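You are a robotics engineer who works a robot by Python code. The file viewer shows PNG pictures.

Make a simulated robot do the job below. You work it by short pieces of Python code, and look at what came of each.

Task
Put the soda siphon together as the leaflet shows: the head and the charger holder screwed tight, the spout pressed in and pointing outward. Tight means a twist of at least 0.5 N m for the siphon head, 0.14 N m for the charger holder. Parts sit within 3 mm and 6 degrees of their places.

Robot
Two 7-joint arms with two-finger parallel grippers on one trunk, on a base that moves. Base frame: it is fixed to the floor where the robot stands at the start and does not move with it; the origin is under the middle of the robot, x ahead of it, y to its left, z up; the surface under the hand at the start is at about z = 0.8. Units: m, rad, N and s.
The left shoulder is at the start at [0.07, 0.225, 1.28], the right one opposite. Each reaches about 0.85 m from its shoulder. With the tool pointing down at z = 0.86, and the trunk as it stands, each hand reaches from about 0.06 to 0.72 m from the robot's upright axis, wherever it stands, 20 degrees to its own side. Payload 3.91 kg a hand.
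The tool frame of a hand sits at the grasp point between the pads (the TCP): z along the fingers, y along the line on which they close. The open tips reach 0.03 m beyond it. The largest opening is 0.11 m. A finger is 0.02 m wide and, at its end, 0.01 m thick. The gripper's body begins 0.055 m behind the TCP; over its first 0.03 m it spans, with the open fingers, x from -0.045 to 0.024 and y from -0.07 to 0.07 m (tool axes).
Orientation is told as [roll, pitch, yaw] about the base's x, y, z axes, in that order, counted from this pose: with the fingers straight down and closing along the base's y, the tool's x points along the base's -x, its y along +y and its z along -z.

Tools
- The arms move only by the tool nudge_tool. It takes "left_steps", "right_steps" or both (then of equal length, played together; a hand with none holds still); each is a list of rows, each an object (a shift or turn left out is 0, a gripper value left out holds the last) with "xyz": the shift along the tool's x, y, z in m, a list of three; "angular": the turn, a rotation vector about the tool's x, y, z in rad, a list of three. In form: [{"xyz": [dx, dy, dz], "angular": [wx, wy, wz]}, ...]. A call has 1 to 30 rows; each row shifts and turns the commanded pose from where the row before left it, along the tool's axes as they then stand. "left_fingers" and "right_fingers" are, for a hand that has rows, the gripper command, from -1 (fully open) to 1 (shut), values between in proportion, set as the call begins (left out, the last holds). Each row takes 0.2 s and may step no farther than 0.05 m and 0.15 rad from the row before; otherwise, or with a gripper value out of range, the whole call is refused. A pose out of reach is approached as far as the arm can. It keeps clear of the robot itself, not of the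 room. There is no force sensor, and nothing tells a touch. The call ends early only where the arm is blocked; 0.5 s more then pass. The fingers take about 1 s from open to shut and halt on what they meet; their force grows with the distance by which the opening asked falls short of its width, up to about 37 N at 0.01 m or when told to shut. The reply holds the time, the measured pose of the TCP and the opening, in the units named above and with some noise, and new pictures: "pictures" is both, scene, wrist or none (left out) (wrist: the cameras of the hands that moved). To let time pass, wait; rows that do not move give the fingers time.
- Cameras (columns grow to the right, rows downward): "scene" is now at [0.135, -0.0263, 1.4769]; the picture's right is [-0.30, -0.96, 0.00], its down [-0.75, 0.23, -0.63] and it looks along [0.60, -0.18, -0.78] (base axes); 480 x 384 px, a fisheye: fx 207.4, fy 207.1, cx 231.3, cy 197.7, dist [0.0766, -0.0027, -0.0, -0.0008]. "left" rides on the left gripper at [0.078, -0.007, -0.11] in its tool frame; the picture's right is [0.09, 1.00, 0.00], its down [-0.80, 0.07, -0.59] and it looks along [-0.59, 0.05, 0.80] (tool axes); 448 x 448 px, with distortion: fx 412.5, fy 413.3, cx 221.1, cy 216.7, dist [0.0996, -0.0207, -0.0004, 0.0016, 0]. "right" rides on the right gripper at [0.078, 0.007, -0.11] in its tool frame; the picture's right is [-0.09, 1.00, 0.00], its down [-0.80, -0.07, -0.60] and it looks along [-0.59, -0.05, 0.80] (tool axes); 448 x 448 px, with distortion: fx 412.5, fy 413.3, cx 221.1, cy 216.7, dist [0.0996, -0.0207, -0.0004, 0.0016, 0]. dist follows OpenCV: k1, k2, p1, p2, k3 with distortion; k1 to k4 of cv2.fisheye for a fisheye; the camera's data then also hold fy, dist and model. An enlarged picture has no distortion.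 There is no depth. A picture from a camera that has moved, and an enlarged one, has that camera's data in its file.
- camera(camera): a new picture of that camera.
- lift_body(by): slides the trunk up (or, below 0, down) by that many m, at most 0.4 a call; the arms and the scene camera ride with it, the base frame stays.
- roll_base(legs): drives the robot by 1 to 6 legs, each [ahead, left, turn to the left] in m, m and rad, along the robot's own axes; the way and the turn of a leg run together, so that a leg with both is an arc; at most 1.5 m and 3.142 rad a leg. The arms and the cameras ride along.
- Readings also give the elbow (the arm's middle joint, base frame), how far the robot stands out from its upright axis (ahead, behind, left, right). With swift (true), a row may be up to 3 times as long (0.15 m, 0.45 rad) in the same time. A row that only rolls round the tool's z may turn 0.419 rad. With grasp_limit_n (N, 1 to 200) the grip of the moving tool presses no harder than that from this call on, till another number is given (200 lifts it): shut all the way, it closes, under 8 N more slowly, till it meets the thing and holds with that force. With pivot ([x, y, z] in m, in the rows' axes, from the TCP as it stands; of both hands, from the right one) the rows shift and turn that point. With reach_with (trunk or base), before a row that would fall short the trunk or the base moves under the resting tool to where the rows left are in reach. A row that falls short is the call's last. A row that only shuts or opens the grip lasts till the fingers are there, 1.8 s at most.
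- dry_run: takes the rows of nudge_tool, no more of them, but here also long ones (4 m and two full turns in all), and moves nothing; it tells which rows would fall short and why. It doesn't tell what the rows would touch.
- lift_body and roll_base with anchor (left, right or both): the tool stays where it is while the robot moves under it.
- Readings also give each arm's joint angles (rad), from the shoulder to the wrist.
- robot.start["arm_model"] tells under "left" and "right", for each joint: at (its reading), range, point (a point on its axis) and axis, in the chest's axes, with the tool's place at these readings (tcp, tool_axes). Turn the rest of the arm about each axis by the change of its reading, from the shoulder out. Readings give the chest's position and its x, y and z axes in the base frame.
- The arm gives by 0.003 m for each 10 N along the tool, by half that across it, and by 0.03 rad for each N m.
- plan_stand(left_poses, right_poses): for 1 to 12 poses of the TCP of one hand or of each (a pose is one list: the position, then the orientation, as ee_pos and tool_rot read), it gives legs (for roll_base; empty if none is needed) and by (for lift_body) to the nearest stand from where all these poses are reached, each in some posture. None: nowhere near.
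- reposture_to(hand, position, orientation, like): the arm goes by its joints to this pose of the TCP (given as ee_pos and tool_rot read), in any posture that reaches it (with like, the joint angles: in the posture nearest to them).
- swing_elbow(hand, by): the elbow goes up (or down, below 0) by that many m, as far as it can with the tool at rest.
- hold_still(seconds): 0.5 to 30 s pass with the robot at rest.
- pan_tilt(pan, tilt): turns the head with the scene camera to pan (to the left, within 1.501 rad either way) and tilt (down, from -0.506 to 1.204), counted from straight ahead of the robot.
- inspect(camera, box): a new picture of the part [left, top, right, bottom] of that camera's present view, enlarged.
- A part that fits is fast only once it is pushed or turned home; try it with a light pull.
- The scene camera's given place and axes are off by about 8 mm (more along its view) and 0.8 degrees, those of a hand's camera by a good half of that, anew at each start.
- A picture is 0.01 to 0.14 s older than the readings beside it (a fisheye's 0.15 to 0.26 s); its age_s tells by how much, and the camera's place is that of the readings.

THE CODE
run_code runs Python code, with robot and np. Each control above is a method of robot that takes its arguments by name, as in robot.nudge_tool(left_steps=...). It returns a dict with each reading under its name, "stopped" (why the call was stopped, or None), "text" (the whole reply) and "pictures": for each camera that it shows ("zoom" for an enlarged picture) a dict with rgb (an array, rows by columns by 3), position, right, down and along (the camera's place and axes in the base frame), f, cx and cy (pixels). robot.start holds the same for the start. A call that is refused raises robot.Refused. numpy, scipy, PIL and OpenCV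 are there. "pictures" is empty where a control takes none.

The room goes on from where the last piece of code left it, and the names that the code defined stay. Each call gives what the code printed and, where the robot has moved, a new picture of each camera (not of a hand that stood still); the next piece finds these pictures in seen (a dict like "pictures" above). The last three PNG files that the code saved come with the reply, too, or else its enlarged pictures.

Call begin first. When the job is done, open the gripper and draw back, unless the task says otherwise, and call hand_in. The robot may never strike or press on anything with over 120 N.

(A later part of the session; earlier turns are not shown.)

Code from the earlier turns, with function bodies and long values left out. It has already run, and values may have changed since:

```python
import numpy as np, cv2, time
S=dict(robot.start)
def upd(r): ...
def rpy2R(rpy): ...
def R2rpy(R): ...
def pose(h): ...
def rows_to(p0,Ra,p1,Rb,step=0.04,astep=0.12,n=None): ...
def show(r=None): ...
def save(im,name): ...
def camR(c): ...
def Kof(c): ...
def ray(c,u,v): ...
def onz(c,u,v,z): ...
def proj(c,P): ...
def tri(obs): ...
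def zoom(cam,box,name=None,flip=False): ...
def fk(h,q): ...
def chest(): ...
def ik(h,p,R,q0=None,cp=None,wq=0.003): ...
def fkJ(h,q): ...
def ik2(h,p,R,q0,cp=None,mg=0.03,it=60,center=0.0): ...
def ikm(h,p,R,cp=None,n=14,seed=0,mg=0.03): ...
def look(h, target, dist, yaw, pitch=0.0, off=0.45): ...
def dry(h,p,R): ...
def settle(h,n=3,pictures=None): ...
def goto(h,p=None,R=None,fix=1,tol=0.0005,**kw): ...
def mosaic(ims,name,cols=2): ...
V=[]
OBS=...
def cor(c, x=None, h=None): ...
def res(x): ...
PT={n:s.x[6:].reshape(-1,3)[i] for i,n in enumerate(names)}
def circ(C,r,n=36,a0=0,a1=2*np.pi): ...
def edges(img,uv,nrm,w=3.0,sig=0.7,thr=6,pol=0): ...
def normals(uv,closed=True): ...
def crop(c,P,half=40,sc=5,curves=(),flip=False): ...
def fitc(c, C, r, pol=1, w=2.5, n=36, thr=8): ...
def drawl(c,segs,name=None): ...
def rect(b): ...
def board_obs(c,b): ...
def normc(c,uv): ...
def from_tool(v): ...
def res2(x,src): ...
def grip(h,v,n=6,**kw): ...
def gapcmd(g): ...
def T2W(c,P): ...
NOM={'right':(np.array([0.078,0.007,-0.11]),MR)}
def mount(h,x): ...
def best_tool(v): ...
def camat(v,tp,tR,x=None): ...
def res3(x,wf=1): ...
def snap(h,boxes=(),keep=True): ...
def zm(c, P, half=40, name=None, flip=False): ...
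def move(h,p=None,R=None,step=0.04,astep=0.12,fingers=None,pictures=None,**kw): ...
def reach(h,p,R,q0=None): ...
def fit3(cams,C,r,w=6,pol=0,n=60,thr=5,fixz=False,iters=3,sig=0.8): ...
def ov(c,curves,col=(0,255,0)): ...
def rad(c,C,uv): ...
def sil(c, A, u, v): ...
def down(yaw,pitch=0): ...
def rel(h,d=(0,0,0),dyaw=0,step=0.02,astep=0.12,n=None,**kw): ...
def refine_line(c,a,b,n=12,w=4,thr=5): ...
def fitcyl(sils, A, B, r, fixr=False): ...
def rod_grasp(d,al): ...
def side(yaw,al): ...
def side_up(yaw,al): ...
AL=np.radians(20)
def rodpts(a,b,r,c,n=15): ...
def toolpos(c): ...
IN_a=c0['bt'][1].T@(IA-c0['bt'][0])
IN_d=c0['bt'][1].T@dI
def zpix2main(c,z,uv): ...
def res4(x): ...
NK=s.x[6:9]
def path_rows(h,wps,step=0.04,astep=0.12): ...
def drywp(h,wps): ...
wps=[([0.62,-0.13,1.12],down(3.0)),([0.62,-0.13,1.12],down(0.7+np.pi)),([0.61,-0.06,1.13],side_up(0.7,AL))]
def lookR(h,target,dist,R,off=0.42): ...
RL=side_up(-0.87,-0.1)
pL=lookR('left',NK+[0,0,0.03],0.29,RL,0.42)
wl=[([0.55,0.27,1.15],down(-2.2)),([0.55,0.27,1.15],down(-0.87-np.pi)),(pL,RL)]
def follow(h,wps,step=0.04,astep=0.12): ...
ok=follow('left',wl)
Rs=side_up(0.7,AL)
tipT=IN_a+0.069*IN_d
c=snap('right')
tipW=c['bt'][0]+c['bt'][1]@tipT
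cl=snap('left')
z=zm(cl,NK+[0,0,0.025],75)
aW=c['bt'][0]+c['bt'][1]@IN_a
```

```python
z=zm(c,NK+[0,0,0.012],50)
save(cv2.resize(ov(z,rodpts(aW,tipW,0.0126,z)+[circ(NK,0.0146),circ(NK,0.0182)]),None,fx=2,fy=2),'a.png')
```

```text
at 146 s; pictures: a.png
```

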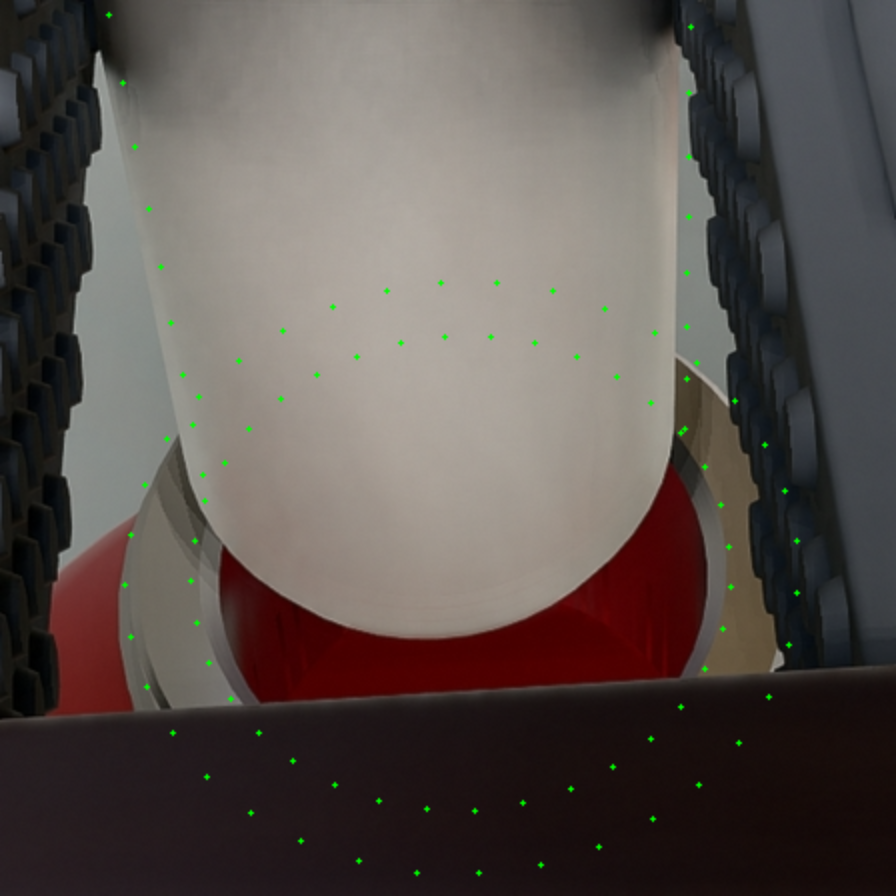

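```python
IN_a[1]=0;tipT=IN_a+0.069*IN_d
r=rel('right',0.0011*Rs[:,1]+[0,0,-0.006],step=0.003)
r=rel('right',[0,0,-0.015],step=0.002)
c=snap('right');tipW=c['bt'][0]+c['bt'][1]@tipT;print(tipW-NK,c['bt'][1]@IN_d)
cl=snap('left');z=zm(cl,NK+[0,0,0.015],75)
aW=c['bt'][0]+c['bt'][1]@IN_a
save(cv2.resize(ov(z,rodpts(aW,tipW,0.0126,z)+[circ(NK,0.0146)]),None,fx=2,fy=2),'a.png')
```

```text
[ 0.002   0.0012 -0.0116] [ 0.0003 -0.0063 -1.    ]
at 150 s; pictures: scene, right, a.png
```

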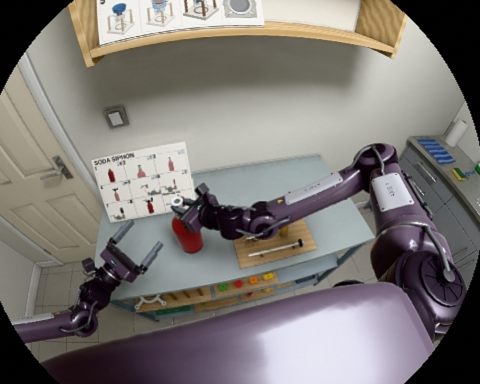

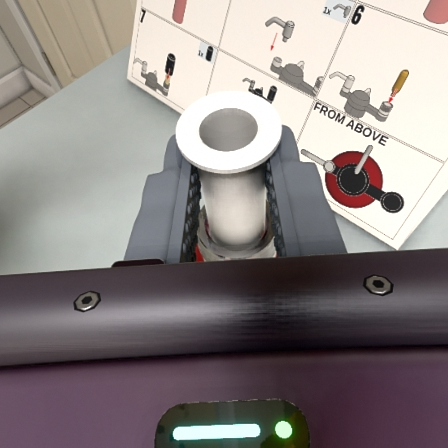

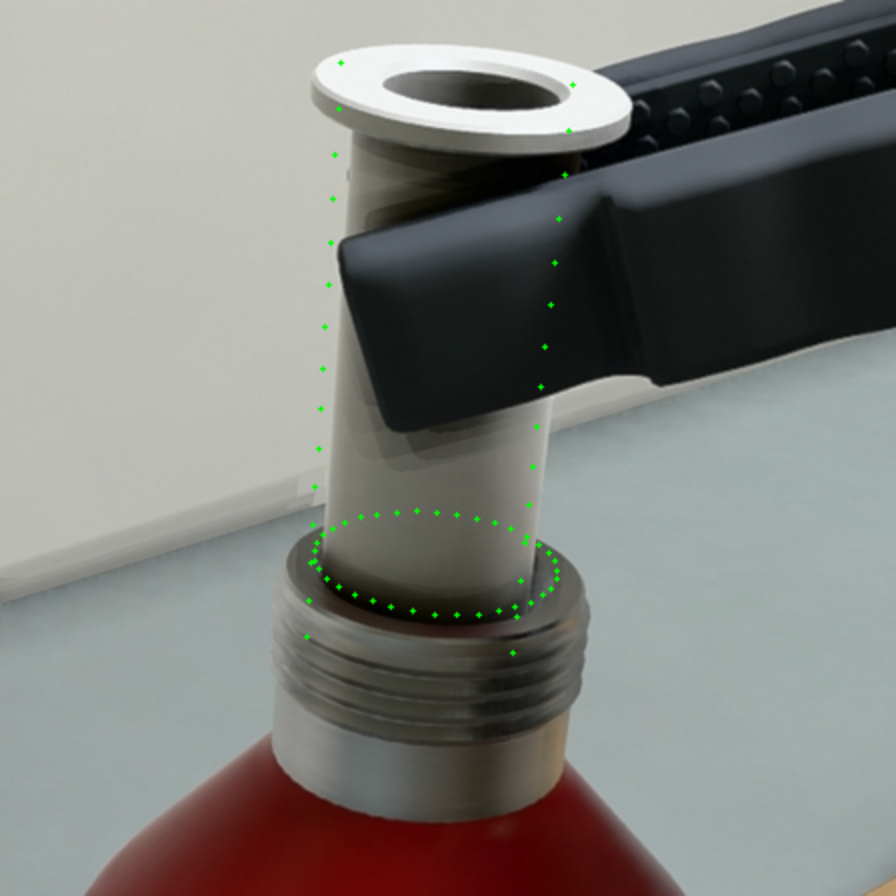

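```python
r=rel('right',[0,0,-0.0195],step=0.002)
cl=snap('left');z1=zm(cl,NK+[0,0,0.015],60)
print(grip('right',gapcmd(0.030),6));print(grip('right',gapcmd(0.06),5))
cl=snap('left');z2=zm(cl,NK+[0,0,0.015],60)
mosaic([z1['rgb'],z2['rgb']],'a.png');show()
```

```text
0.0332
0.0605
left [0.5493, 0.1887, 1.0847] [-3.107, 1.471, -0.829] gap 0.1098 q [1.028, 1.239, -2.159, 2.014, 0.923, 0.347, -2.136]
right [0.6356, 0.0538, 1.0536] [0.03, 1.22, -2.417] gap 0.0605 q [1.344, 0.684, -2.147, 1.95, 0.469, -0.572, -1.862]
t 156.3 stopped None
at 156 s; pictures: scene, right, a.png
```

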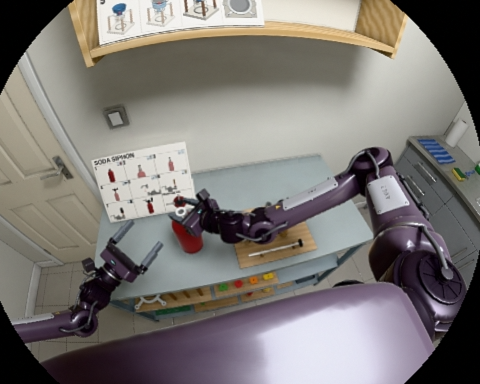

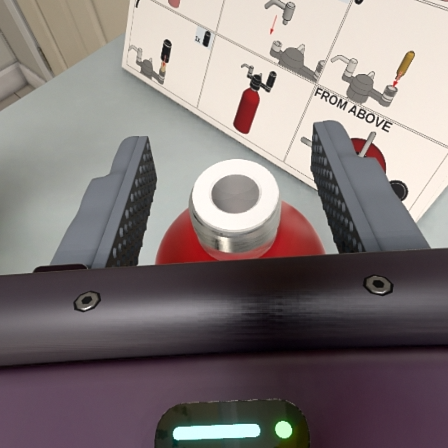

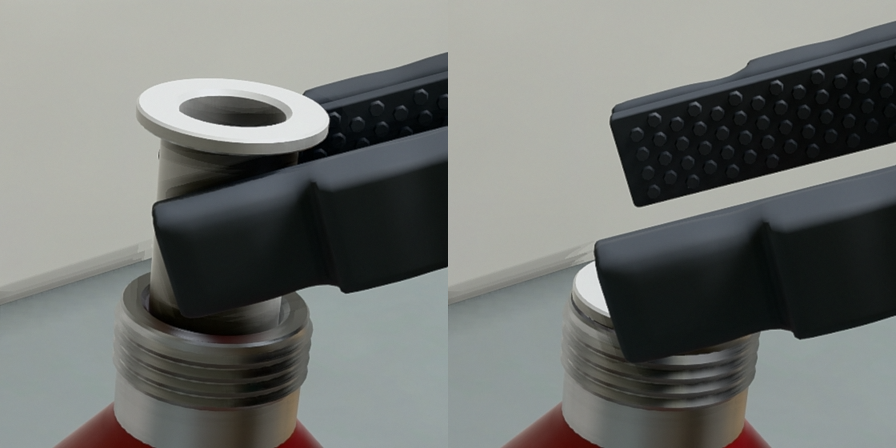

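```python
r=rel('right',-0.05*Rs[:,2]+[0,0,0.03],step=0.02)
cl=snap('left');z2=zm(cl,NK,35,'b.png')
TG=np.array([0.505,-0.33,0.834])
p1,R1=look('right',TG,0.26,1.5,0.0,0.42)
ok=follow('right',[([0.58,-0.12,1.12],down(0.7+np.pi)),([0.55,-0.25,1.08],down(2.6)),(p1,R1)])
TV=[];ims=[]
for yaw,pt,d in[(1.5,0.0,0.26),(0.0,0.2,0.27),(3.0,-0.25,0.28)]:
    p,R=look('right',TG,d,yaw,pt,0.42);print(p,reach('right',p,R))
    if yaw==3.0: move('right',p+[0,0,0.02],down(1.5))
    r=move('right',p,R);c=snap('right');TV.append(c);c['zn']=zm(c,TG,85);ims+=[c['rgb'],c['zn']['rgb']]
    if r['err']>0.006:break
mosaic(ims[0::2]+ims[1::2],'a.png',3);show()
```

```text
[ 0.4996 -0.3576  0.9612] (np.float64(0.0001), array([ 1.78,  1.35, -2.27,  1.87, -1.09, -0.09,  0.55]))
[ 0.5007 -0.3262  0.974 ] (np.float64(0.0), array([ 1.69,  1.16, -2.14,  1.77, -1.28,  0.07,  2.16]))
[ 0.5746 -0.3442  0.966 ] (np.float64(0.0), array([ 1.74,  0.86, -2.35,  1.38, -1.15,  0.37, -0.94]))
left [0.5495, 0.1879, 1.0843] [-3.102, 1.472, -0.823] gap 0.1098 q [1.059, 1.251, -2.18, 2.033, 0.915, 0.342, -2.136]
right [0.575, -0.3446, 0.9655] [0.005, -0.245, 3.003] gap 0.0605 q [1.737, 0.902, -2.292, 1.419, -1.201, 0.33, -0.951]
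t 177.7 stopped None
at 178 s; pictures: scene, right, b.png, a.png
```

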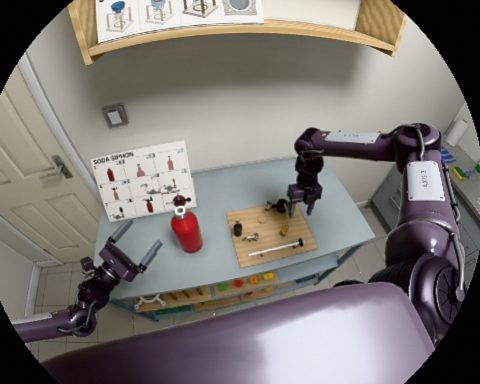

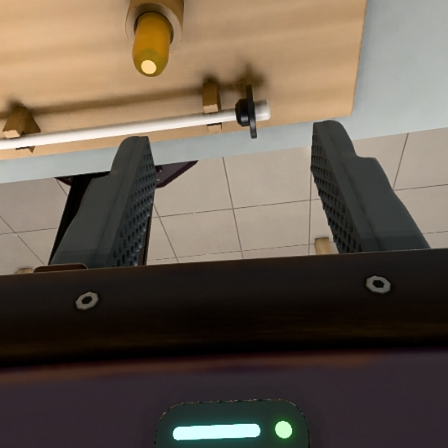

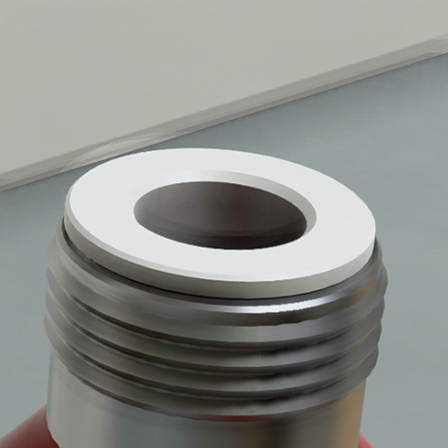

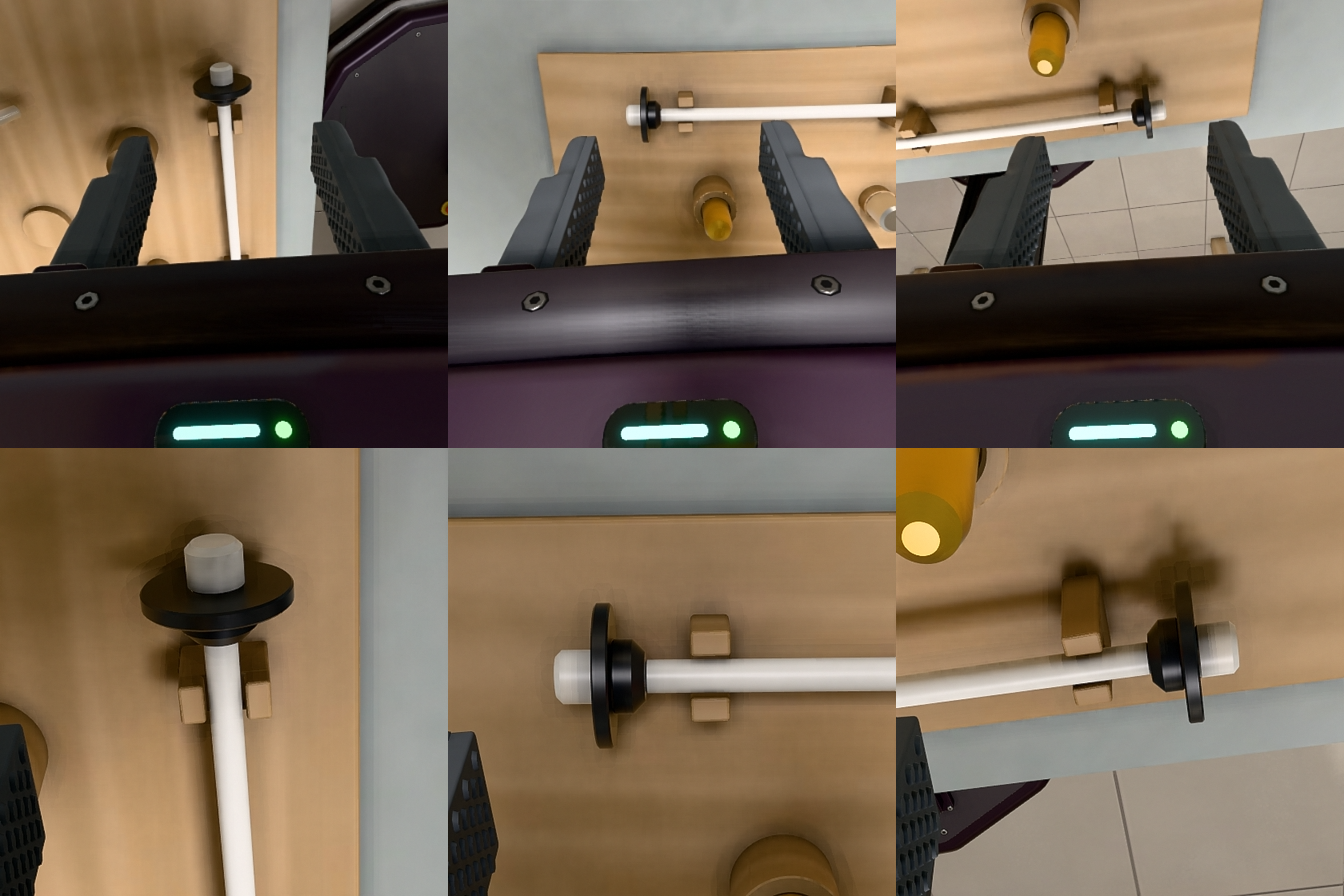

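```python
Z=[c['zn'] for c in TV]
sl=[(Z[0],refine_line(Z[0],(213,290),(221,440))),(Z[0],refine_line(Z[0],(244,290),(255,440))),(Z[1],refine_line(Z[1],(300,210),(440,209))),(Z[1],refine_line(Z[1],(300,244),(440,243))),(Z[2],refine_line(Z[2],(10,227),(150,209))),(Z[2],refine_line(Z[2],(10,259),(150,241)))]
A0=np.array([0.503,-0.36,0.834])
a,b,rr,e=fitcyl(sl,A0,PT['tip'],0.0042);print(a,b,rr,e)
# add whole-length outlines from the earlier views
for i in(0,2,3,4):
    c=V[i]['cam']
    for L in rodpts(a+0.3*(b-a),a+0.97*(b-a),0.0042,c,14):
        uv=proj(c,L);g=(uv>5).all(1)&(uv[:,1]<245);ee,ok=edges(c['rgb'],uv,normals(uv,False),2.5);sl.append((c,ee[ok&g]))
a,b,rr,e=fitcyl(sl,a,b,0.0042);dT=(b-a)/np.linalg.norm(b-a);print(a,b,rr,e,dT)
def along(c,uv,a,d):
    o,D=ray(c,*uv);A=np.c_[d,-D];t=np.linalg.lstsq(A,o-a,rcond=None)[0];return round(float(t[0]),4),round(float(np.linalg.norm(A@t-(o-a))),4)
for nm,uv in[('stub end',(107,228)),('gasket top',(143,228)),('gasket under',(161,228)),('plug end',(199,228)),('support',(243,228)),('support',(282,228)),('gasket rim',(153,155)),('plug rim',(175,192)),('stub rim',(125,201))]:print(nm,along(Z[1],uv,a,dT))
print('tip',[along(V[i]['cam'],OBS[i]['tip'],a,dT) for i in(0,2,3,4,5)],'sup2',along(V[0]['cam'],(296,38),a,dT),along(V[0]['cam'],(310,38),a,dT))
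print('post top',tri([(Z[1],262,262),(Z[0],193,267),(Z[2],185,196)]))
TA=a
```

```text
[ 0.5056 -0.3602  0.8349] [ 0.518  -0.1298  0.8283] 0.003910668421016754 0.4354309717502278
[ 0.504  -0.3602  0.8333] [ 0.5211 -0.1298  0.8345] 0.003284533888201368 0.5042476016197799 [0.0738 0.9973 0.0053]
stub end (0.0013, 0.0003)
gasket top (0.0101, 0.0004)
gasket under (0.0145, 0.0005)
plug end (0.0238, 0.0006)
support (0.0345, 0.0007)
support (0.044, 0.0008)
gasket rim (0.0131, 0.0165)
plug rim (0.0181, 0.0079)
stub rim (0.0059, 0.006)
tip [(0.2301, 0.0002), (0.2295, 0.0), (0.2278, 0.0009), (0.2289, 0.0005), (0.2299, 0.0001)] sup2 (0.1682, 0.0003) (0.1799, 0.0007)
post top (array([ 0.5149, -0.3218,  0.8356]), [0.0005, 0.0015, 0.0012])
at 178 s; pictures: none, as the robot has not moved
```

```python
dT=np.array([dT[0],dT[1],0.002]);dT/=np.linalg.norm(dT);TA=np.array([0.5042,-0.3602,0.8337])
Rg=rod_grasp(dT,0);G=TA+0.060*dT;pg=G-0.020*Rg[:,2];print(pg,R2rpy(Rg),reach('right',pg,Rg))
r=move('right',pg+[0,0,0.09],Rg,fingers=gapcmd(0.035))
r=move('right',pg+[0,0,0.035],Rg,step=0.02);c=snap('right');print(toolpos(c)-pg)
r=rel('right',pg+[0,0,0.01]-toolpos(c),step=0.01);c=snap('right');print(toolpos(c)-pg)
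r=rel('right',pg-toolpos(c),step=0.005);c=snap('right');print(toolpos(c)-pg);show()
z=zm(c,G,110);save(ov(z,rodpts(TA,TA+0.2*dT,0.004,z,30)),'a.png')
z=zoom('scene',[260,210,320,270],'b.png')
```

```text
[ 0.5086 -0.3004  0.8538] [ 0.     -0.002   1.4969] (np.float64(0.0002), array([ 1.34,  1.08, -2.11,  1.69, -0.84, -0.18,  0.64]))
[ 0.0001 -0.0001  0.0361]
[0.0008 0.0005 0.0101]
[-0.0003 -0.0004 -0.0004]
left [0.5494, 0.1879, 1.0843] [-3.099, 1.472, -0.822] gap 0.1098 q [1.049, 1.236, -2.182, 2.014, 0.93, 0.344, -2.131]
right [0.5093, -0.3005, 0.8538] [-0.001, 0.0, 1.497] gap 0.0354 q [1.325, 1.08, -2.101, 1.691, -0.834, -0.199, 0.639]
t 185.3 stopped None
at 185 s; pictures: scene, right, a.png, b.png
```

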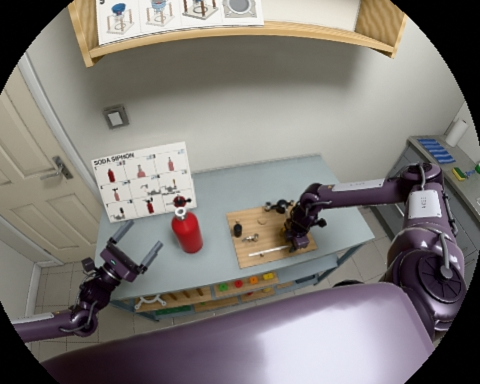

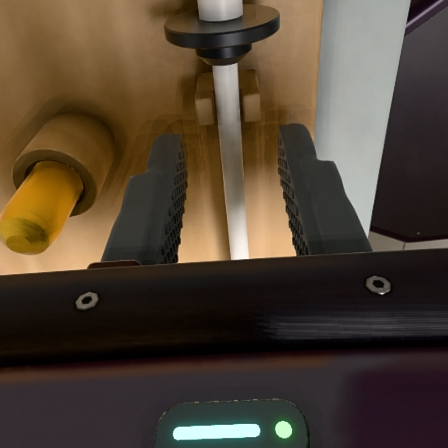

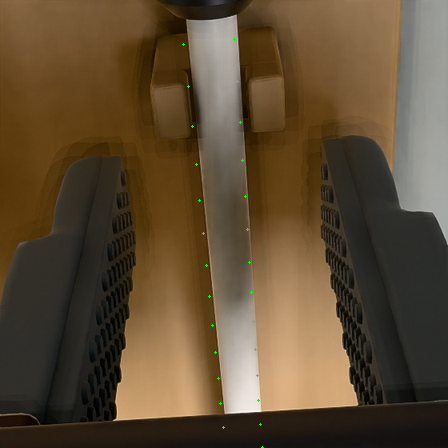

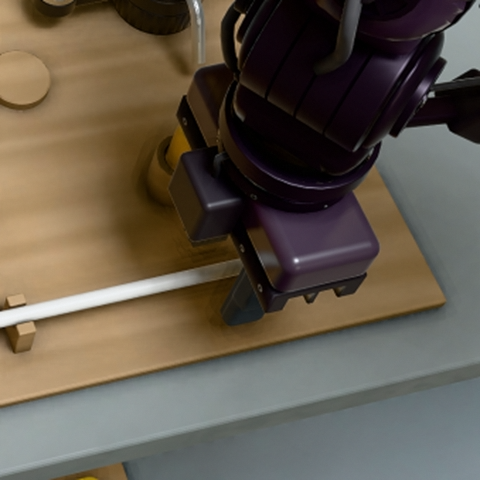

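```python
print(grip('right',gapcmd(0.016),4))
print(grip('right',1,8,grasp_limit_n=18));print(grip('right',1,4))
c0=snap('right');z0=zm(c0,G,110)
r=rel('right',[0,0,0.015],step=0.003)
c=snap('right');z=zm(c,G+[0,0,0.015],110);show()
mosaic([z0['rgb'],z['rgb']],'a.png')
TU_a=c0['bt'][1].T@(TA-c0['bt'][0]);TU_d=c0['bt'][1].T@dT;print(TU_a,TU_d)
z=zoom('scene',[240,205,320,275],'b.png')
```

```text
0.0165
0.0069
0.0069
left [0.5495, 0.1879, 1.0843] [-3.1, 1.472, -0.823] gap 0.1098 q [1.049, 1.236, -2.182, 2.014, 0.93, 0.344, -2.131]
right [0.5069, -0.2994, 0.8691] [-0.001, -0.004, 1.497] gap 0.0069 q [1.351, 1.112, -2.086, 1.731, -0.869, -0.201, 0.646]
t 193.0 stopped None
[ 0.06   -0.0005  0.0203] [-1.     -0.0005  0.0023]
at 193 s; pictures: scene, right, a.png, b.png
```

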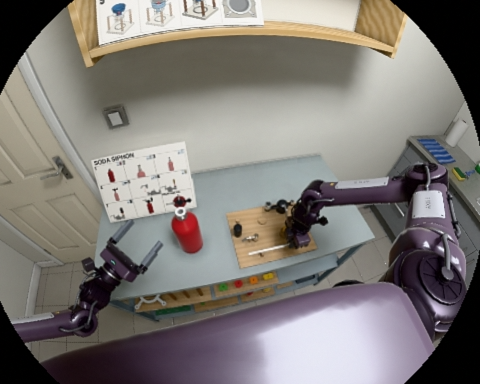

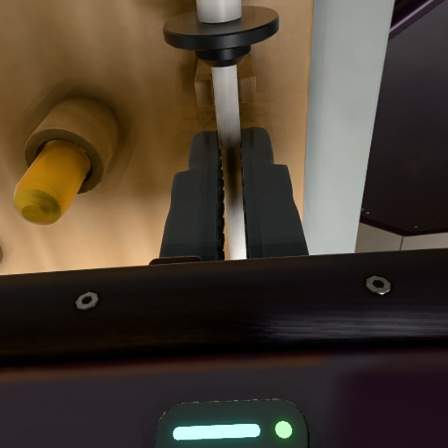

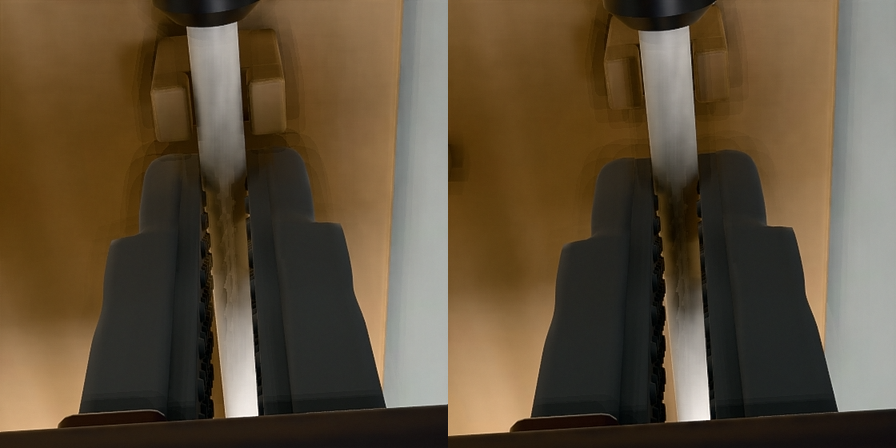

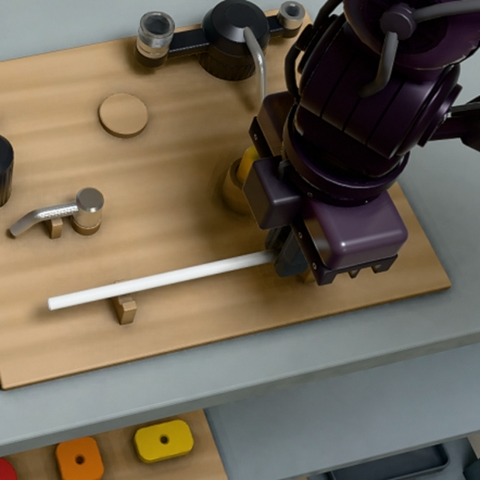

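```python
TU_a[1]=0;tipT=TU_a+0.229*TU_d
Rs=side_up(0.7,0);INS=NK+[0,0,0.003]
pa=INS+[0,0,0.025]-Rs@tipT;print(pa)
wps=[([0.52,-0.30,1.0],Rg),([0.60,-0.20,1.13],down(2.4)),([0.61,-0.16,1.15],down(0.7+np.pi)),([0.62,-0.10,1.22],Rs),(pa,Rs)]
t=drywp('right',wps);print(t)
if 'every row' in t: print(follow('right',wps))
show();c=snap('right');tipW=c['bt'][0]+c['bt'][1]@tipT;print(tipW-INS,c['bt'][1]@TU_d)
cl=snap('left');z=zm(cl,NK+[0,0,0.035],75)
aW=c['bt'][0]+c['bt'][1]@TU_a
save(cv2.resize(ov(z,rodpts(aW,tipW,0.004,z,40)+[circ(INS,0.0107)]),None,fx=2,fy=2),'a.png')
zs=zoom('scene',[140,150,220,230],'b.png')
```

```text
[0.6334 0.0518 1.2259]
every row is in reach
True
left [0.5496, 0.1897, 1.0849] [-3.105, 1.471, -0.828] gap 0.1098 q [1.063, 1.25, -2.183, 2.033, 0.916, 0.342, -2.135]
right [0.6351, 0.0523, 1.2235] [-0.552, 1.57, -2.994] gap 0.0069 q [1.471, 0.843, -2.025, 2.187, 0.634, -0.543, -1.986]
t 207.0 stopped None
[ 0.0001 -0.0006  0.0229] [-0.0014  0.0007 -1.    ]
at 209 s; pictures: scene, right, a.png, b.png
```

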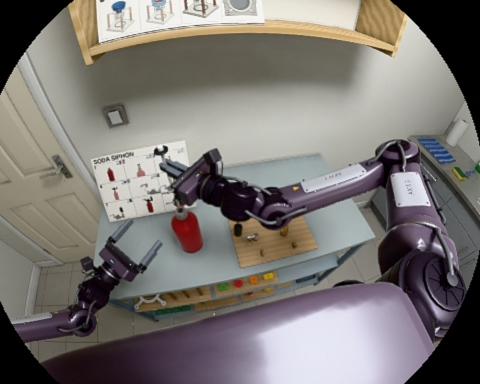

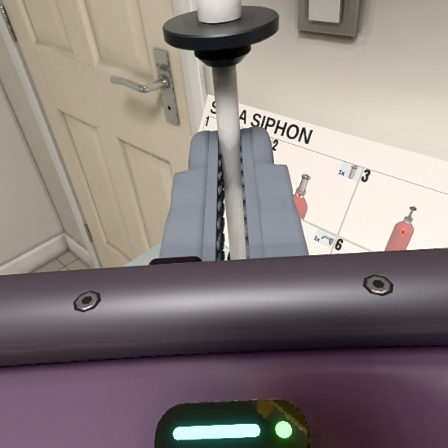

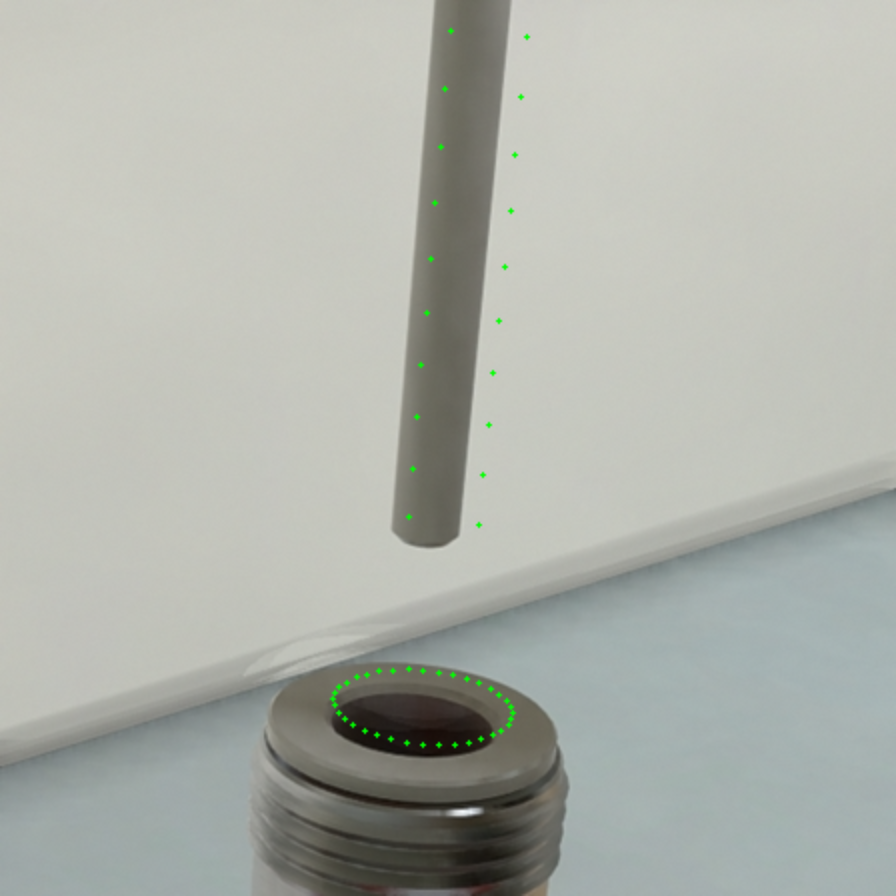

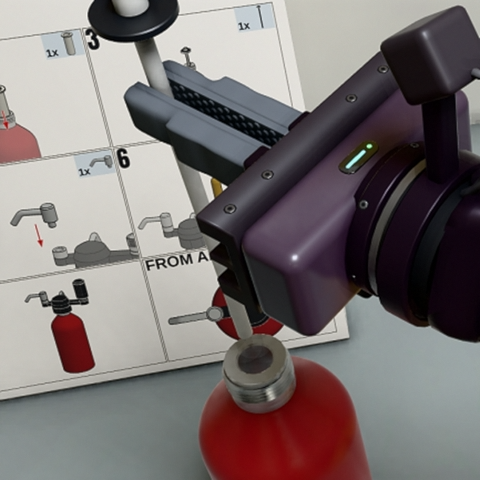

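```python
r=rel('right',[0,0,-0.019],step=0.005);c=snap('right');tipW=c['bt'][0]+c['bt'][1]@tipT;print(tipW-INS)
zs=zoom('scene',[162,190,198,226]);cl=snap('left');z=zm(cl,NK+[0,0,0.015],45)
mosaic([zs['rgb'],z['rgb']],'a.png')
```

```text
[-0.      0.0003  0.004 ]
at 211 s; pictures: scene, right, a.png
```

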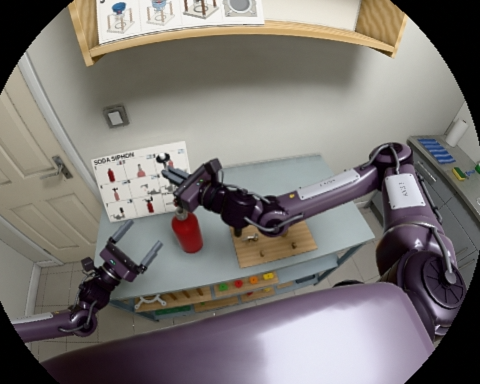

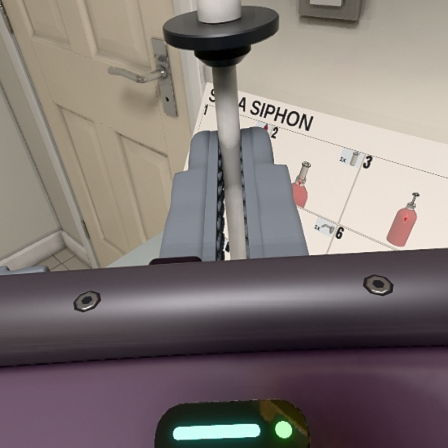

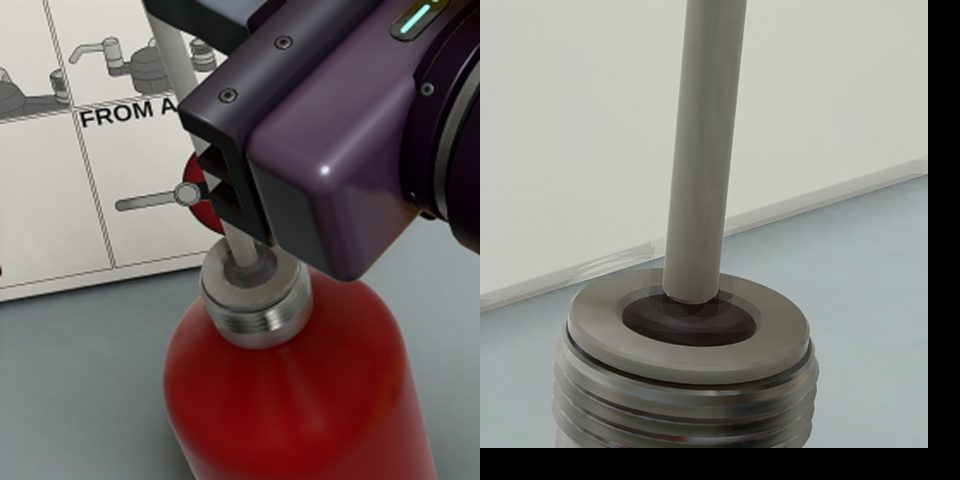

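```python
r=rel('right',0.001*Rs[:,1]+[0,0,-0.02],step=0.004)
for dz in(-0.06,-0.06):
    c=snap('right');tipW=c['bt'][0]+c['bt'][1]@tipT;print(tipW-INS)
    r=rel('right',[0,0,dz],step=0.01)
c=snap('right');gW=c['bt'][0]+c['bt'][1]@(TU_a+0.06*TU_d);print(gW-INS)
r=rel('right',INS+[0,0,0.0145]-gW,step=0.004)
c=snap('right');gW=c['bt'][0]+c['bt'][1]@(TU_a+0.06*TU_d);print(gW-INS,c['bt'][1]@TU_d)
cl=snap('left');z=zm(cl,NK+[0,0,0.035],75,'a.png');show()
```

```text
[ 0.001  -0.0008 -0.0156]
[ 0.0006 -0.0011 -0.0748]
[-0.0007 -0.0019  0.0345]
[-0.0002  0.0007  0.0136] [ 0.0053 -0.0026 -1.    ]
left [0.5497, 0.1899, 1.0848] [-3.108, 1.472, -0.83] gap 0.1098 q [1.059, 1.246, -2.183, 2.028, 0.922, 0.342, -2.135]
right [0.6337, 0.0524, 1.0457] [1.658, 1.566, -0.78] gap 0.0069 q [1.096, 0.604, -2.166, 1.744, 0.997, -0.29, -2.119]
t 219.7 stopped None
at 220 s; pictures: scene, right, a.png
```

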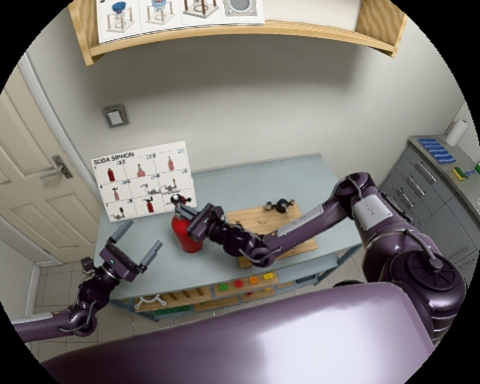

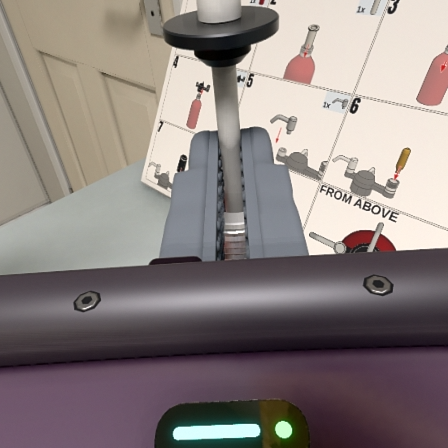

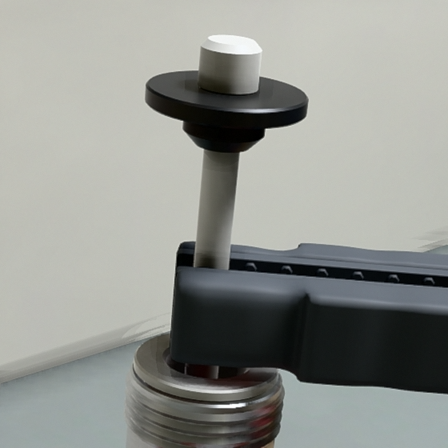

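```python
print(grip('right',gapcmd(0.0105),8))
cl=snap('left');z=zm(cl,NK+[0,0,0.025],60,'a.png');c=snap('right')
```

```text
0.0102
at 223 s; pictures: scene, right, a.png
```

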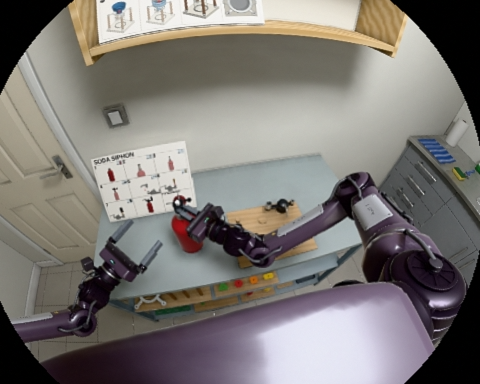

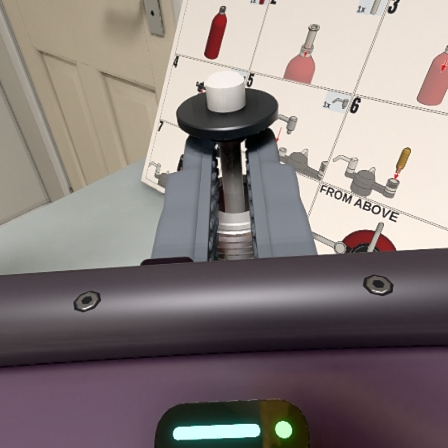

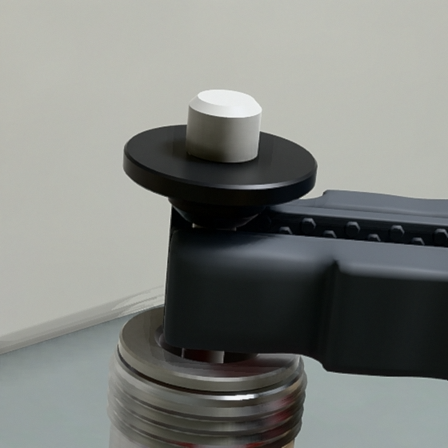

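```python
print(grip('right',gapcmd(0.065),8))
r=rel('right',-0.05*Rs[:,2]+[0,0,0.03],step=0.02)
cl=snap('left');z=zm(cl,NK+[0,0,0.005],35);c=snap('right');z2=zm(c,NK+[0,0,0.005],55)
mosaic([z['rgb'],z2['rgb']],'a.png')
```

```text
0.0649
at 227 s; pictures: scene, right, a.png
```

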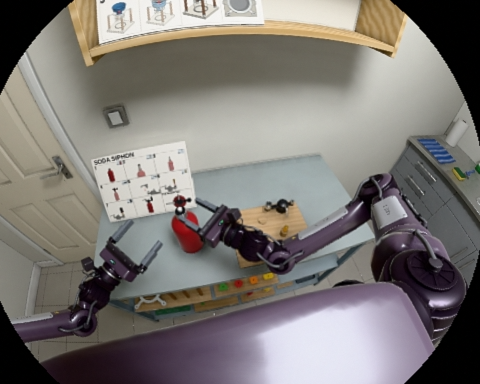

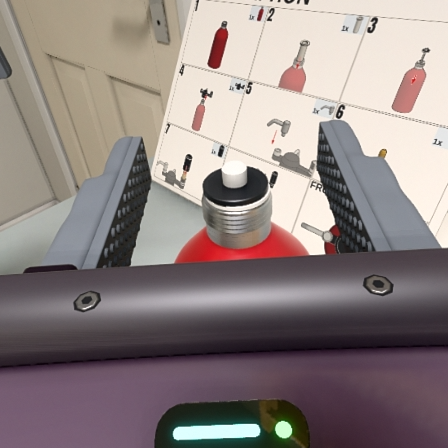

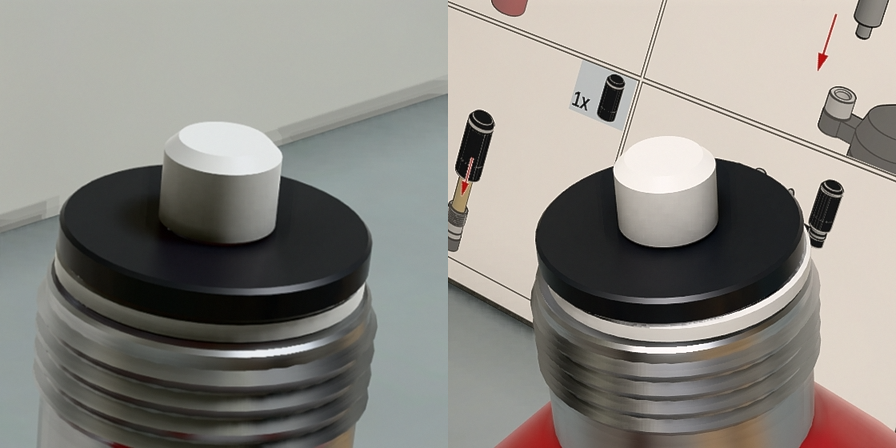

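```python
HD=np.array([0.693,-0.351,0.85])
p1,R1=look('right',HD,0.27,2.3,0.0,0.42)
ok=follow('right',[([0.58,-0.12,1.12],down(0.7+np.pi)),([0.66,-0.28,1.06],down(2.6)),(p1,R1)])
grip('right',-1,3,grasp_limit_n=200)
HV=[];ims=[]
for yaw,pt,d in[(2.3,0.0,0.27),(0.8,0.15,0.27),(-0.1,-0.55,0.31),(-0.6,-0.1,0.28)]:
    p,R=look('right',HD,d,yaw,pt,0.42);print(p,reach('right',p,R))
    r=move('right',p,R);c=snap('right');HV.append(c);c['zn']=zm(c,HD,70);ims+=[c['rgb'],c['zn']['rgb']]
    if r['err']>0.006:break
mosaic(ims[0::2],'a.png',2);mosaic(ims[1::2],'b.png',2);show()
```

```text
[ 0.7115 -0.3774  0.9863] (np.float64(0.0), array([ 1.58,  0.68, -2.14,  0.86, -1.13,  0.36, -0.47]))
[ 0.6824 -0.3564  0.9896] (np.float64(0.0), array([ 1.48,  0.69, -1.84,  0.91, -1.39,  0.06,  1.01]))
[ 0.5627 -0.3325  0.9721] (np.float64(0.0), array([ 1.34,  1.51, -1.95,  2.05, -0.49, -0.52,  1.92]))
[ 0.6538 -0.3191  0.9911] (np.float64(0.0), array([ 1.45,  0.95, -1.75,  1.41, -1.24, -0.11,  2.63]))
left [0.5491, 0.1884, 1.0857] [-3.101, 1.471, -0.823] gap 0.1098 q [1.07, 1.239, -2.201, 2.023, 0.932, 0.34, -2.131]
right [0.6575, -0.32, 0.991] [0.003, -0.096, -0.596] gap 0.1098 q [1.518, 0.956, -1.827, 1.433, -1.218, -0.073, 2.644]
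t 246.3 stopped None
at 246 s; pictures: scene, right, a.png, b.png
```

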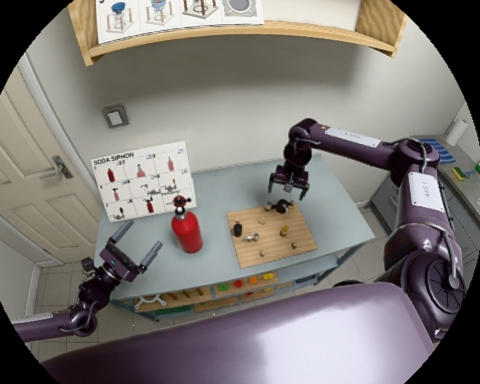

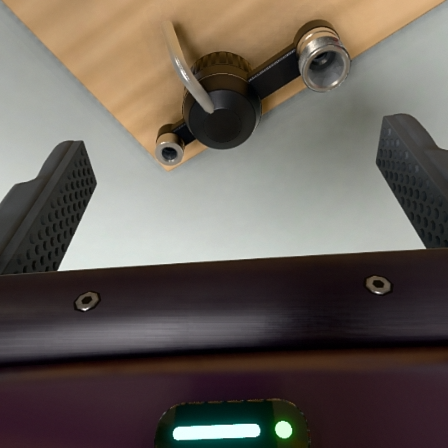

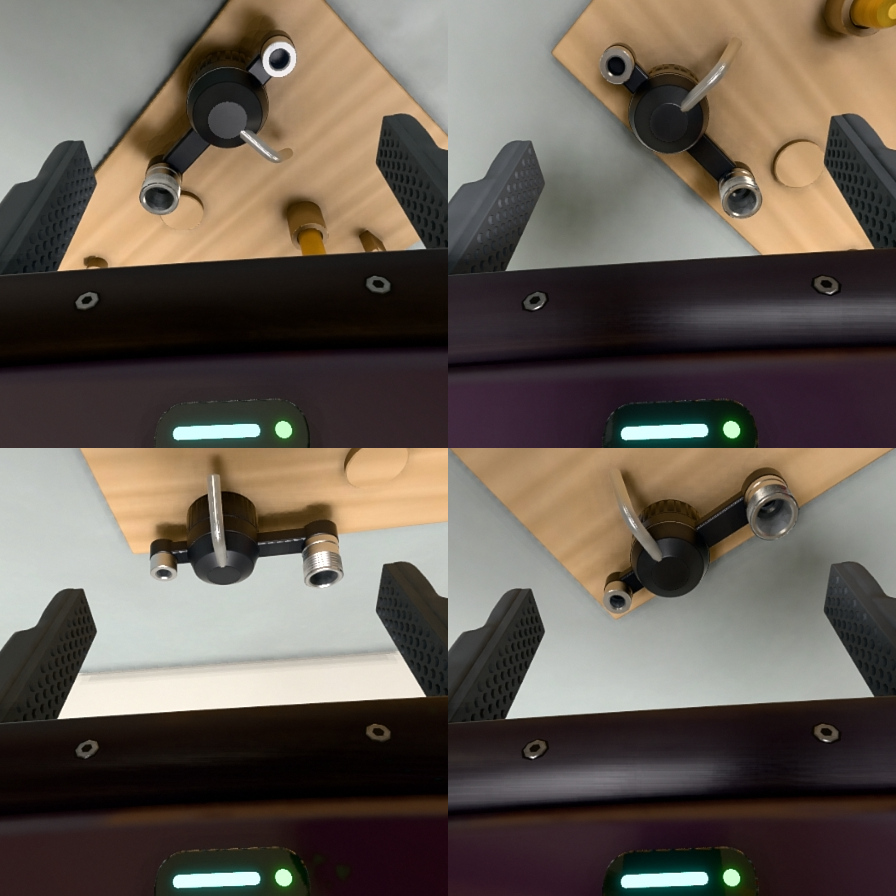

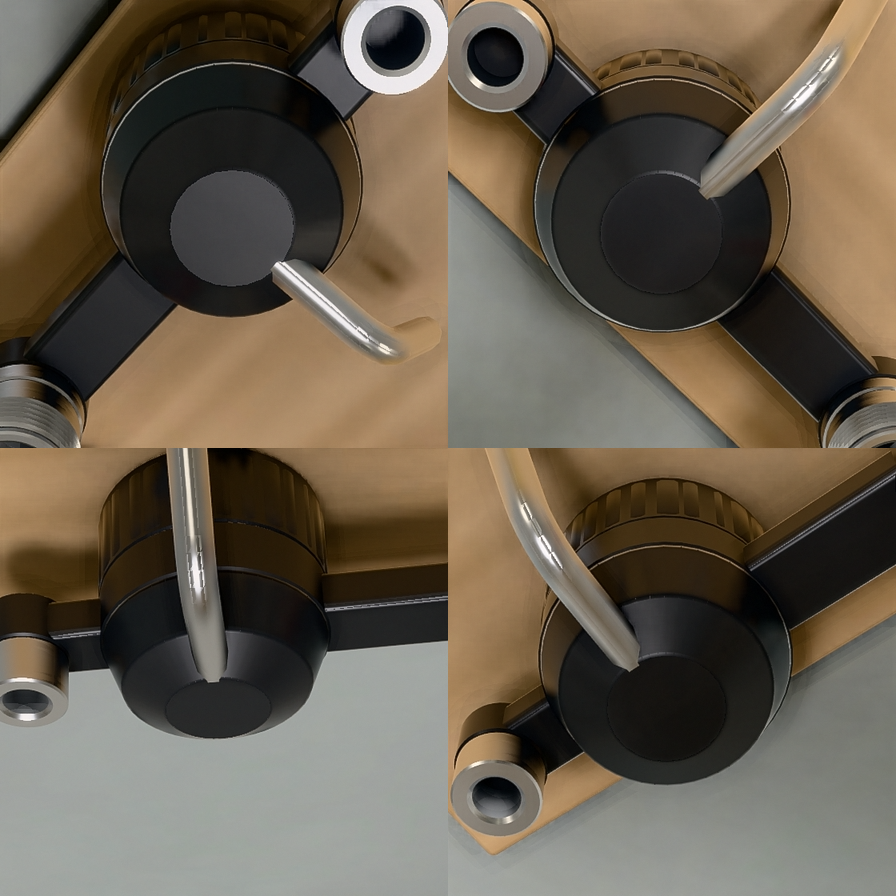

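```python
Z=[c['zn'] for c in HV];Cm=[c['cam'] for c in HV]
HT,e=tri([(Z[0],233,228),(Z[1],213,232),(Z[2],218,260),(Z[3],219,260)]);print('top',HT,e,rad(Z[0],HT,(171,228)))
SS,e=tri([(Z[0],393,42),(Z[1],45,56),(Z[2],29,254),(Z[3],49,350)]);print('spout socket',SS,e,rad(Z[1],SS,(16,56)),rad(Z[1],SS,(90,56)),rad(Z[1],SS,(72,56)))
CS,e=tri([(Cm[0],160,199),(Cm[1],294,201),(Cm[2],323,129),(Cm[3],324,68)]);CS,rr,e2=fit3(Cm,CS,0.0096,w=2.5,pol=1,n=36);print('ch socket',CS,e,rr,e2)
print('arms',(CS-HT),np.linalg.norm((CS-HT)[:2]),np.arctan2(*(CS-HT)[[1,0]]),SS-HT,np.linalg.norm((SS-HT)[:2]),np.arctan2(*(HT-SS)[[1,0]]))
print('lever tip',tri([(Cm[0],289,153),(Cm[1],288,41),(Cm[2],215,24),(Cm[3],168,22)]))
print('lever knee',tri([(Z[0],395,352),(Z[1],378,72),(Z[2],197,130),(Z[3],85,90)]))
def ring(c,A,uv,r):
    # height at which the pixel ray meets the near side of a cylinder of radius r about the vertical through A
    o,d=ray(c,*uv);w=(o-np.array(A))[:2];a=d[:2]@d[:2];b=2*w@d[:2];cc=w@w-r*r;t=(-b-np.sqrt(max(0,b*b-4*a*cc)))/2/a;return round(float(o[2]+t*d[2]),4)
for uv in[(99,60),(325,70),(100,130),(326,130),(102,200),(329,195),(121,240),(314,240)]:print(uv,sil(Z[2],HT,*uv))
print('rings',[ring(Z[2],HT,uv,0.025) for uv in[(225,0),(225,73),(225,119)]],ring(Z[3],HT,(220,30),0.026),ring(Z[3],HT,(220,67),0.025),ring(Z[3],HT,(220,98),0.025))
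print('arm top near edge',tri([(Z[0],122,254),(Z[1],271,318)]),tri([(Z[0],176,303),(Z[1],325,267),(Z[2],329,160),(Z[3],302,122)]))
```

```text
top [ 0.6938 -0.3534  0.8603] [0.001, 0.0002, 0.0009, 0.0009] 0.010943445847272647
spout socket [ 0.6905 -0.3975  0.8543] [0.0007, 0.0003, 0.0013, 0.0008] 0.005572959308797677 0.008264421423759745 0.004902547820670795
ch socket [ 0.6995 -0.2845  0.8691] [0.0008, 0.0006, 0.0009, 0.0006] 0.00957164735477852 0.45565994895731227
arms [0.0057 0.0689 0.0088] 0.06914799547025743 1.4884481541467471 [-0.0033 -0.0441 -0.006 ] 0.044224288201760366 1.4968869477544193
lever tip (array([ 0.6339, -0.348 ,  0.8267]), [0.0019, 0.0008, 0.0014, 0.0011])
lever knee (array([ 0.651 , -0.3505,  0.8588]), [0.0021, 0.0007, 0.0015, 0.0014])
(99, 60) (-0.0259, 0.8038)
(325, 70) (0.0284, 0.8104)
(100, 130) (-0.0258, 0.8244)
(326, 130) (0.0275, 0.8276)
(102, 200) (-0.0254, 0.8441)
(329, 195) (0.027, 0.8457)
(121, 240) (-0.0211, 0.8546)
(314, 240) (0.0228, 0.8571)
rings [0.808, 0.8285, 0.8408] 0.8106 0.8277 0.8428
arm top near edge (array([ 0.7035, -0.3287,  0.8417]), [0.0006, 0.0006]) (array([ 0.6882, -0.3268,  0.8421]), [0.0005, 0.0006, 0.0014, 0.0014])
at 246 s; pictures: none, as the robot has not moved
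```

```python
c_,C_=chest();print(c_)
for zc in(1.36,1.39,1.42):
    cp=(np.array([c_[0],c_[1],zc]),C_)
    out=[]
    for P in([0.649,0.065,1.05],[0.649,0.065,1.12],[0.649,0.065,1.17],[0.70,0.11,1.15],[0.60,0.11,1.15],[0.70,0.02,1.15],[0.694,-0.353,0.843]):
        q,e,el=ik2('right',P,down(2.0),[2.1,0.3,-2.1,1.5,-1.2,0.6,1.0],cp,it=200,mg=0.02);out.append((round(e,4),q.round(2)[:]))
    print(zc);[print('   ',o) for o in out]
    for yw,t_,zg in[(-0.87,0.17,0.88),(-0.6,0.17,0.88)]:
        RLh=side_up(yw,t_);q,e,el=ik2('left',np.array([NK[0],NK[1],zg])-0.016*RLh[:,2],RLh,S['left_joint angles'],cp,it=200);print('   left',round(e,4),q.round(2),el.round(2))
```

```text
[0.1296 0.0404 1.3545]
1.36
    (np.float64(0.0001), array([ 1.85, -0.06, -2.19,  1.26, -1.03,  0.45,  0.93]))
    (np.float64(0.0001), array([ 1.98, -0.03, -2.13,  1.3 , -1.11,  0.55,  0.91]))
    (np.float64(0.0001), array([ 2.08, -0.03, -2.1 ,  1.3 , -1.18,  0.63,  0.88]))
    (np.float64(0.0001), array([ 1.95, -0.32, -2.29,  0.81, -1.16,  0.83,  0.75]))
    (np.float64(0.0001), array([ 2.05, -0.08, -2.02,  1.4 , -1.16,  0.55,  1.06]))
    (np.float64(0.0001), array([ 2.01, -0.02, -2.22,  1.13, -1.15,  0.67,  0.72]))
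    (np.float64(0.0), array([ 1.36,  0.46, -2.54,  0.72, -0.59,  0.55,  0.23]))
   left 0.0001 [ 0.83  0.52 -2.09  1.19  0.83  0.13 -1.9 ] [0.39 0.4  1.17]
   left 0.0001 [ 0.75  0.48 -2.04  1.26  0.94 -0.17 -1.99] [0.38 0.39 1.15]
1.39
    (np.float64(0.0), array([ 1.79, -0.08, -2.22,  1.22, -0.99,  0.42,  0.92]))
    (np.float64(0.0001), array([ 1.93, -0.04, -2.16,  1.29, -1.08,  0.5 ,  0.92]))
    (np.float64(0.0001), array([ 2.02, -0.03, -2.12,  1.3 , -1.14,  0.58,  0.9 ]))
    (np.float64(0.0), array([ 1.89, -0.32, -2.3 ,  0.81, -1.13,  0.78,  0.77]))
    (np.float64(0.0001), array([ 1.99, -0.09, -2.05,  1.4 , -1.13,  0.5 ,  1.07]))
    (np.float64(0.0001), array([ 1.96, -0.02, -2.23,  1.14, -1.11,  0.63,  0.74]))
    (np.float64(0.0001), array([ 1.24,  0.39, -2.55,  0.54, -0.54,  0.61,  0.24]))
   left 0.0 [ 0.75  0.44 -2.07  1.01  0.86  0.19 -1.86] [0.38 0.38 1.18]
   left 0.0 [ 0.68  0.41 -2.03  1.09  0.95 -0.12 -1.94] [0.37 0.37 1.17]
1.42
    (np.float64(0.0), array([ 1.72, -0.1 , -2.25,  1.18, -0.96,  0.39,  0.92]))
    (np.float64(0.0001), array([ 1.87, -0.05, -2.18,  1.27, -1.04,  0.46,  0.93]))
    (np.float64(0.0001), array([ 1.97, -0.03, -2.14,  1.3 , -1.1 ,  0.53,  0.92]))
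    (np.float64(0.0), array([ 1.83, -0.32, -2.31,  0.8 , -1.09,  0.74,  0.79]))
    (np.float64(0.0001), array([ 1.93, -0.1 , -2.08,  1.39, -1.09,  0.45,  1.07]))
    (np.float64(0.0001), array([ 1.9 , -0.02, -2.25,  1.13, -1.07,  0.58,  0.75]))
    (np.float64(0.002), array([ 1.01,  0.26, -2.55,  0.15, -0.52,  0.76,  0.22]))
   left 0.0002 [ 0.66  0.34 -2.03  0.79  0.89  0.26 -1.8 ] [0.37 0.35 1.19]
   left 0.0001 [ 0.61  0.32 -2.    0.89  0.96 -0.05 -1.88] [0.35 0.34 1.18]
at 246 s; pictures: none, as the robot has not moved
```

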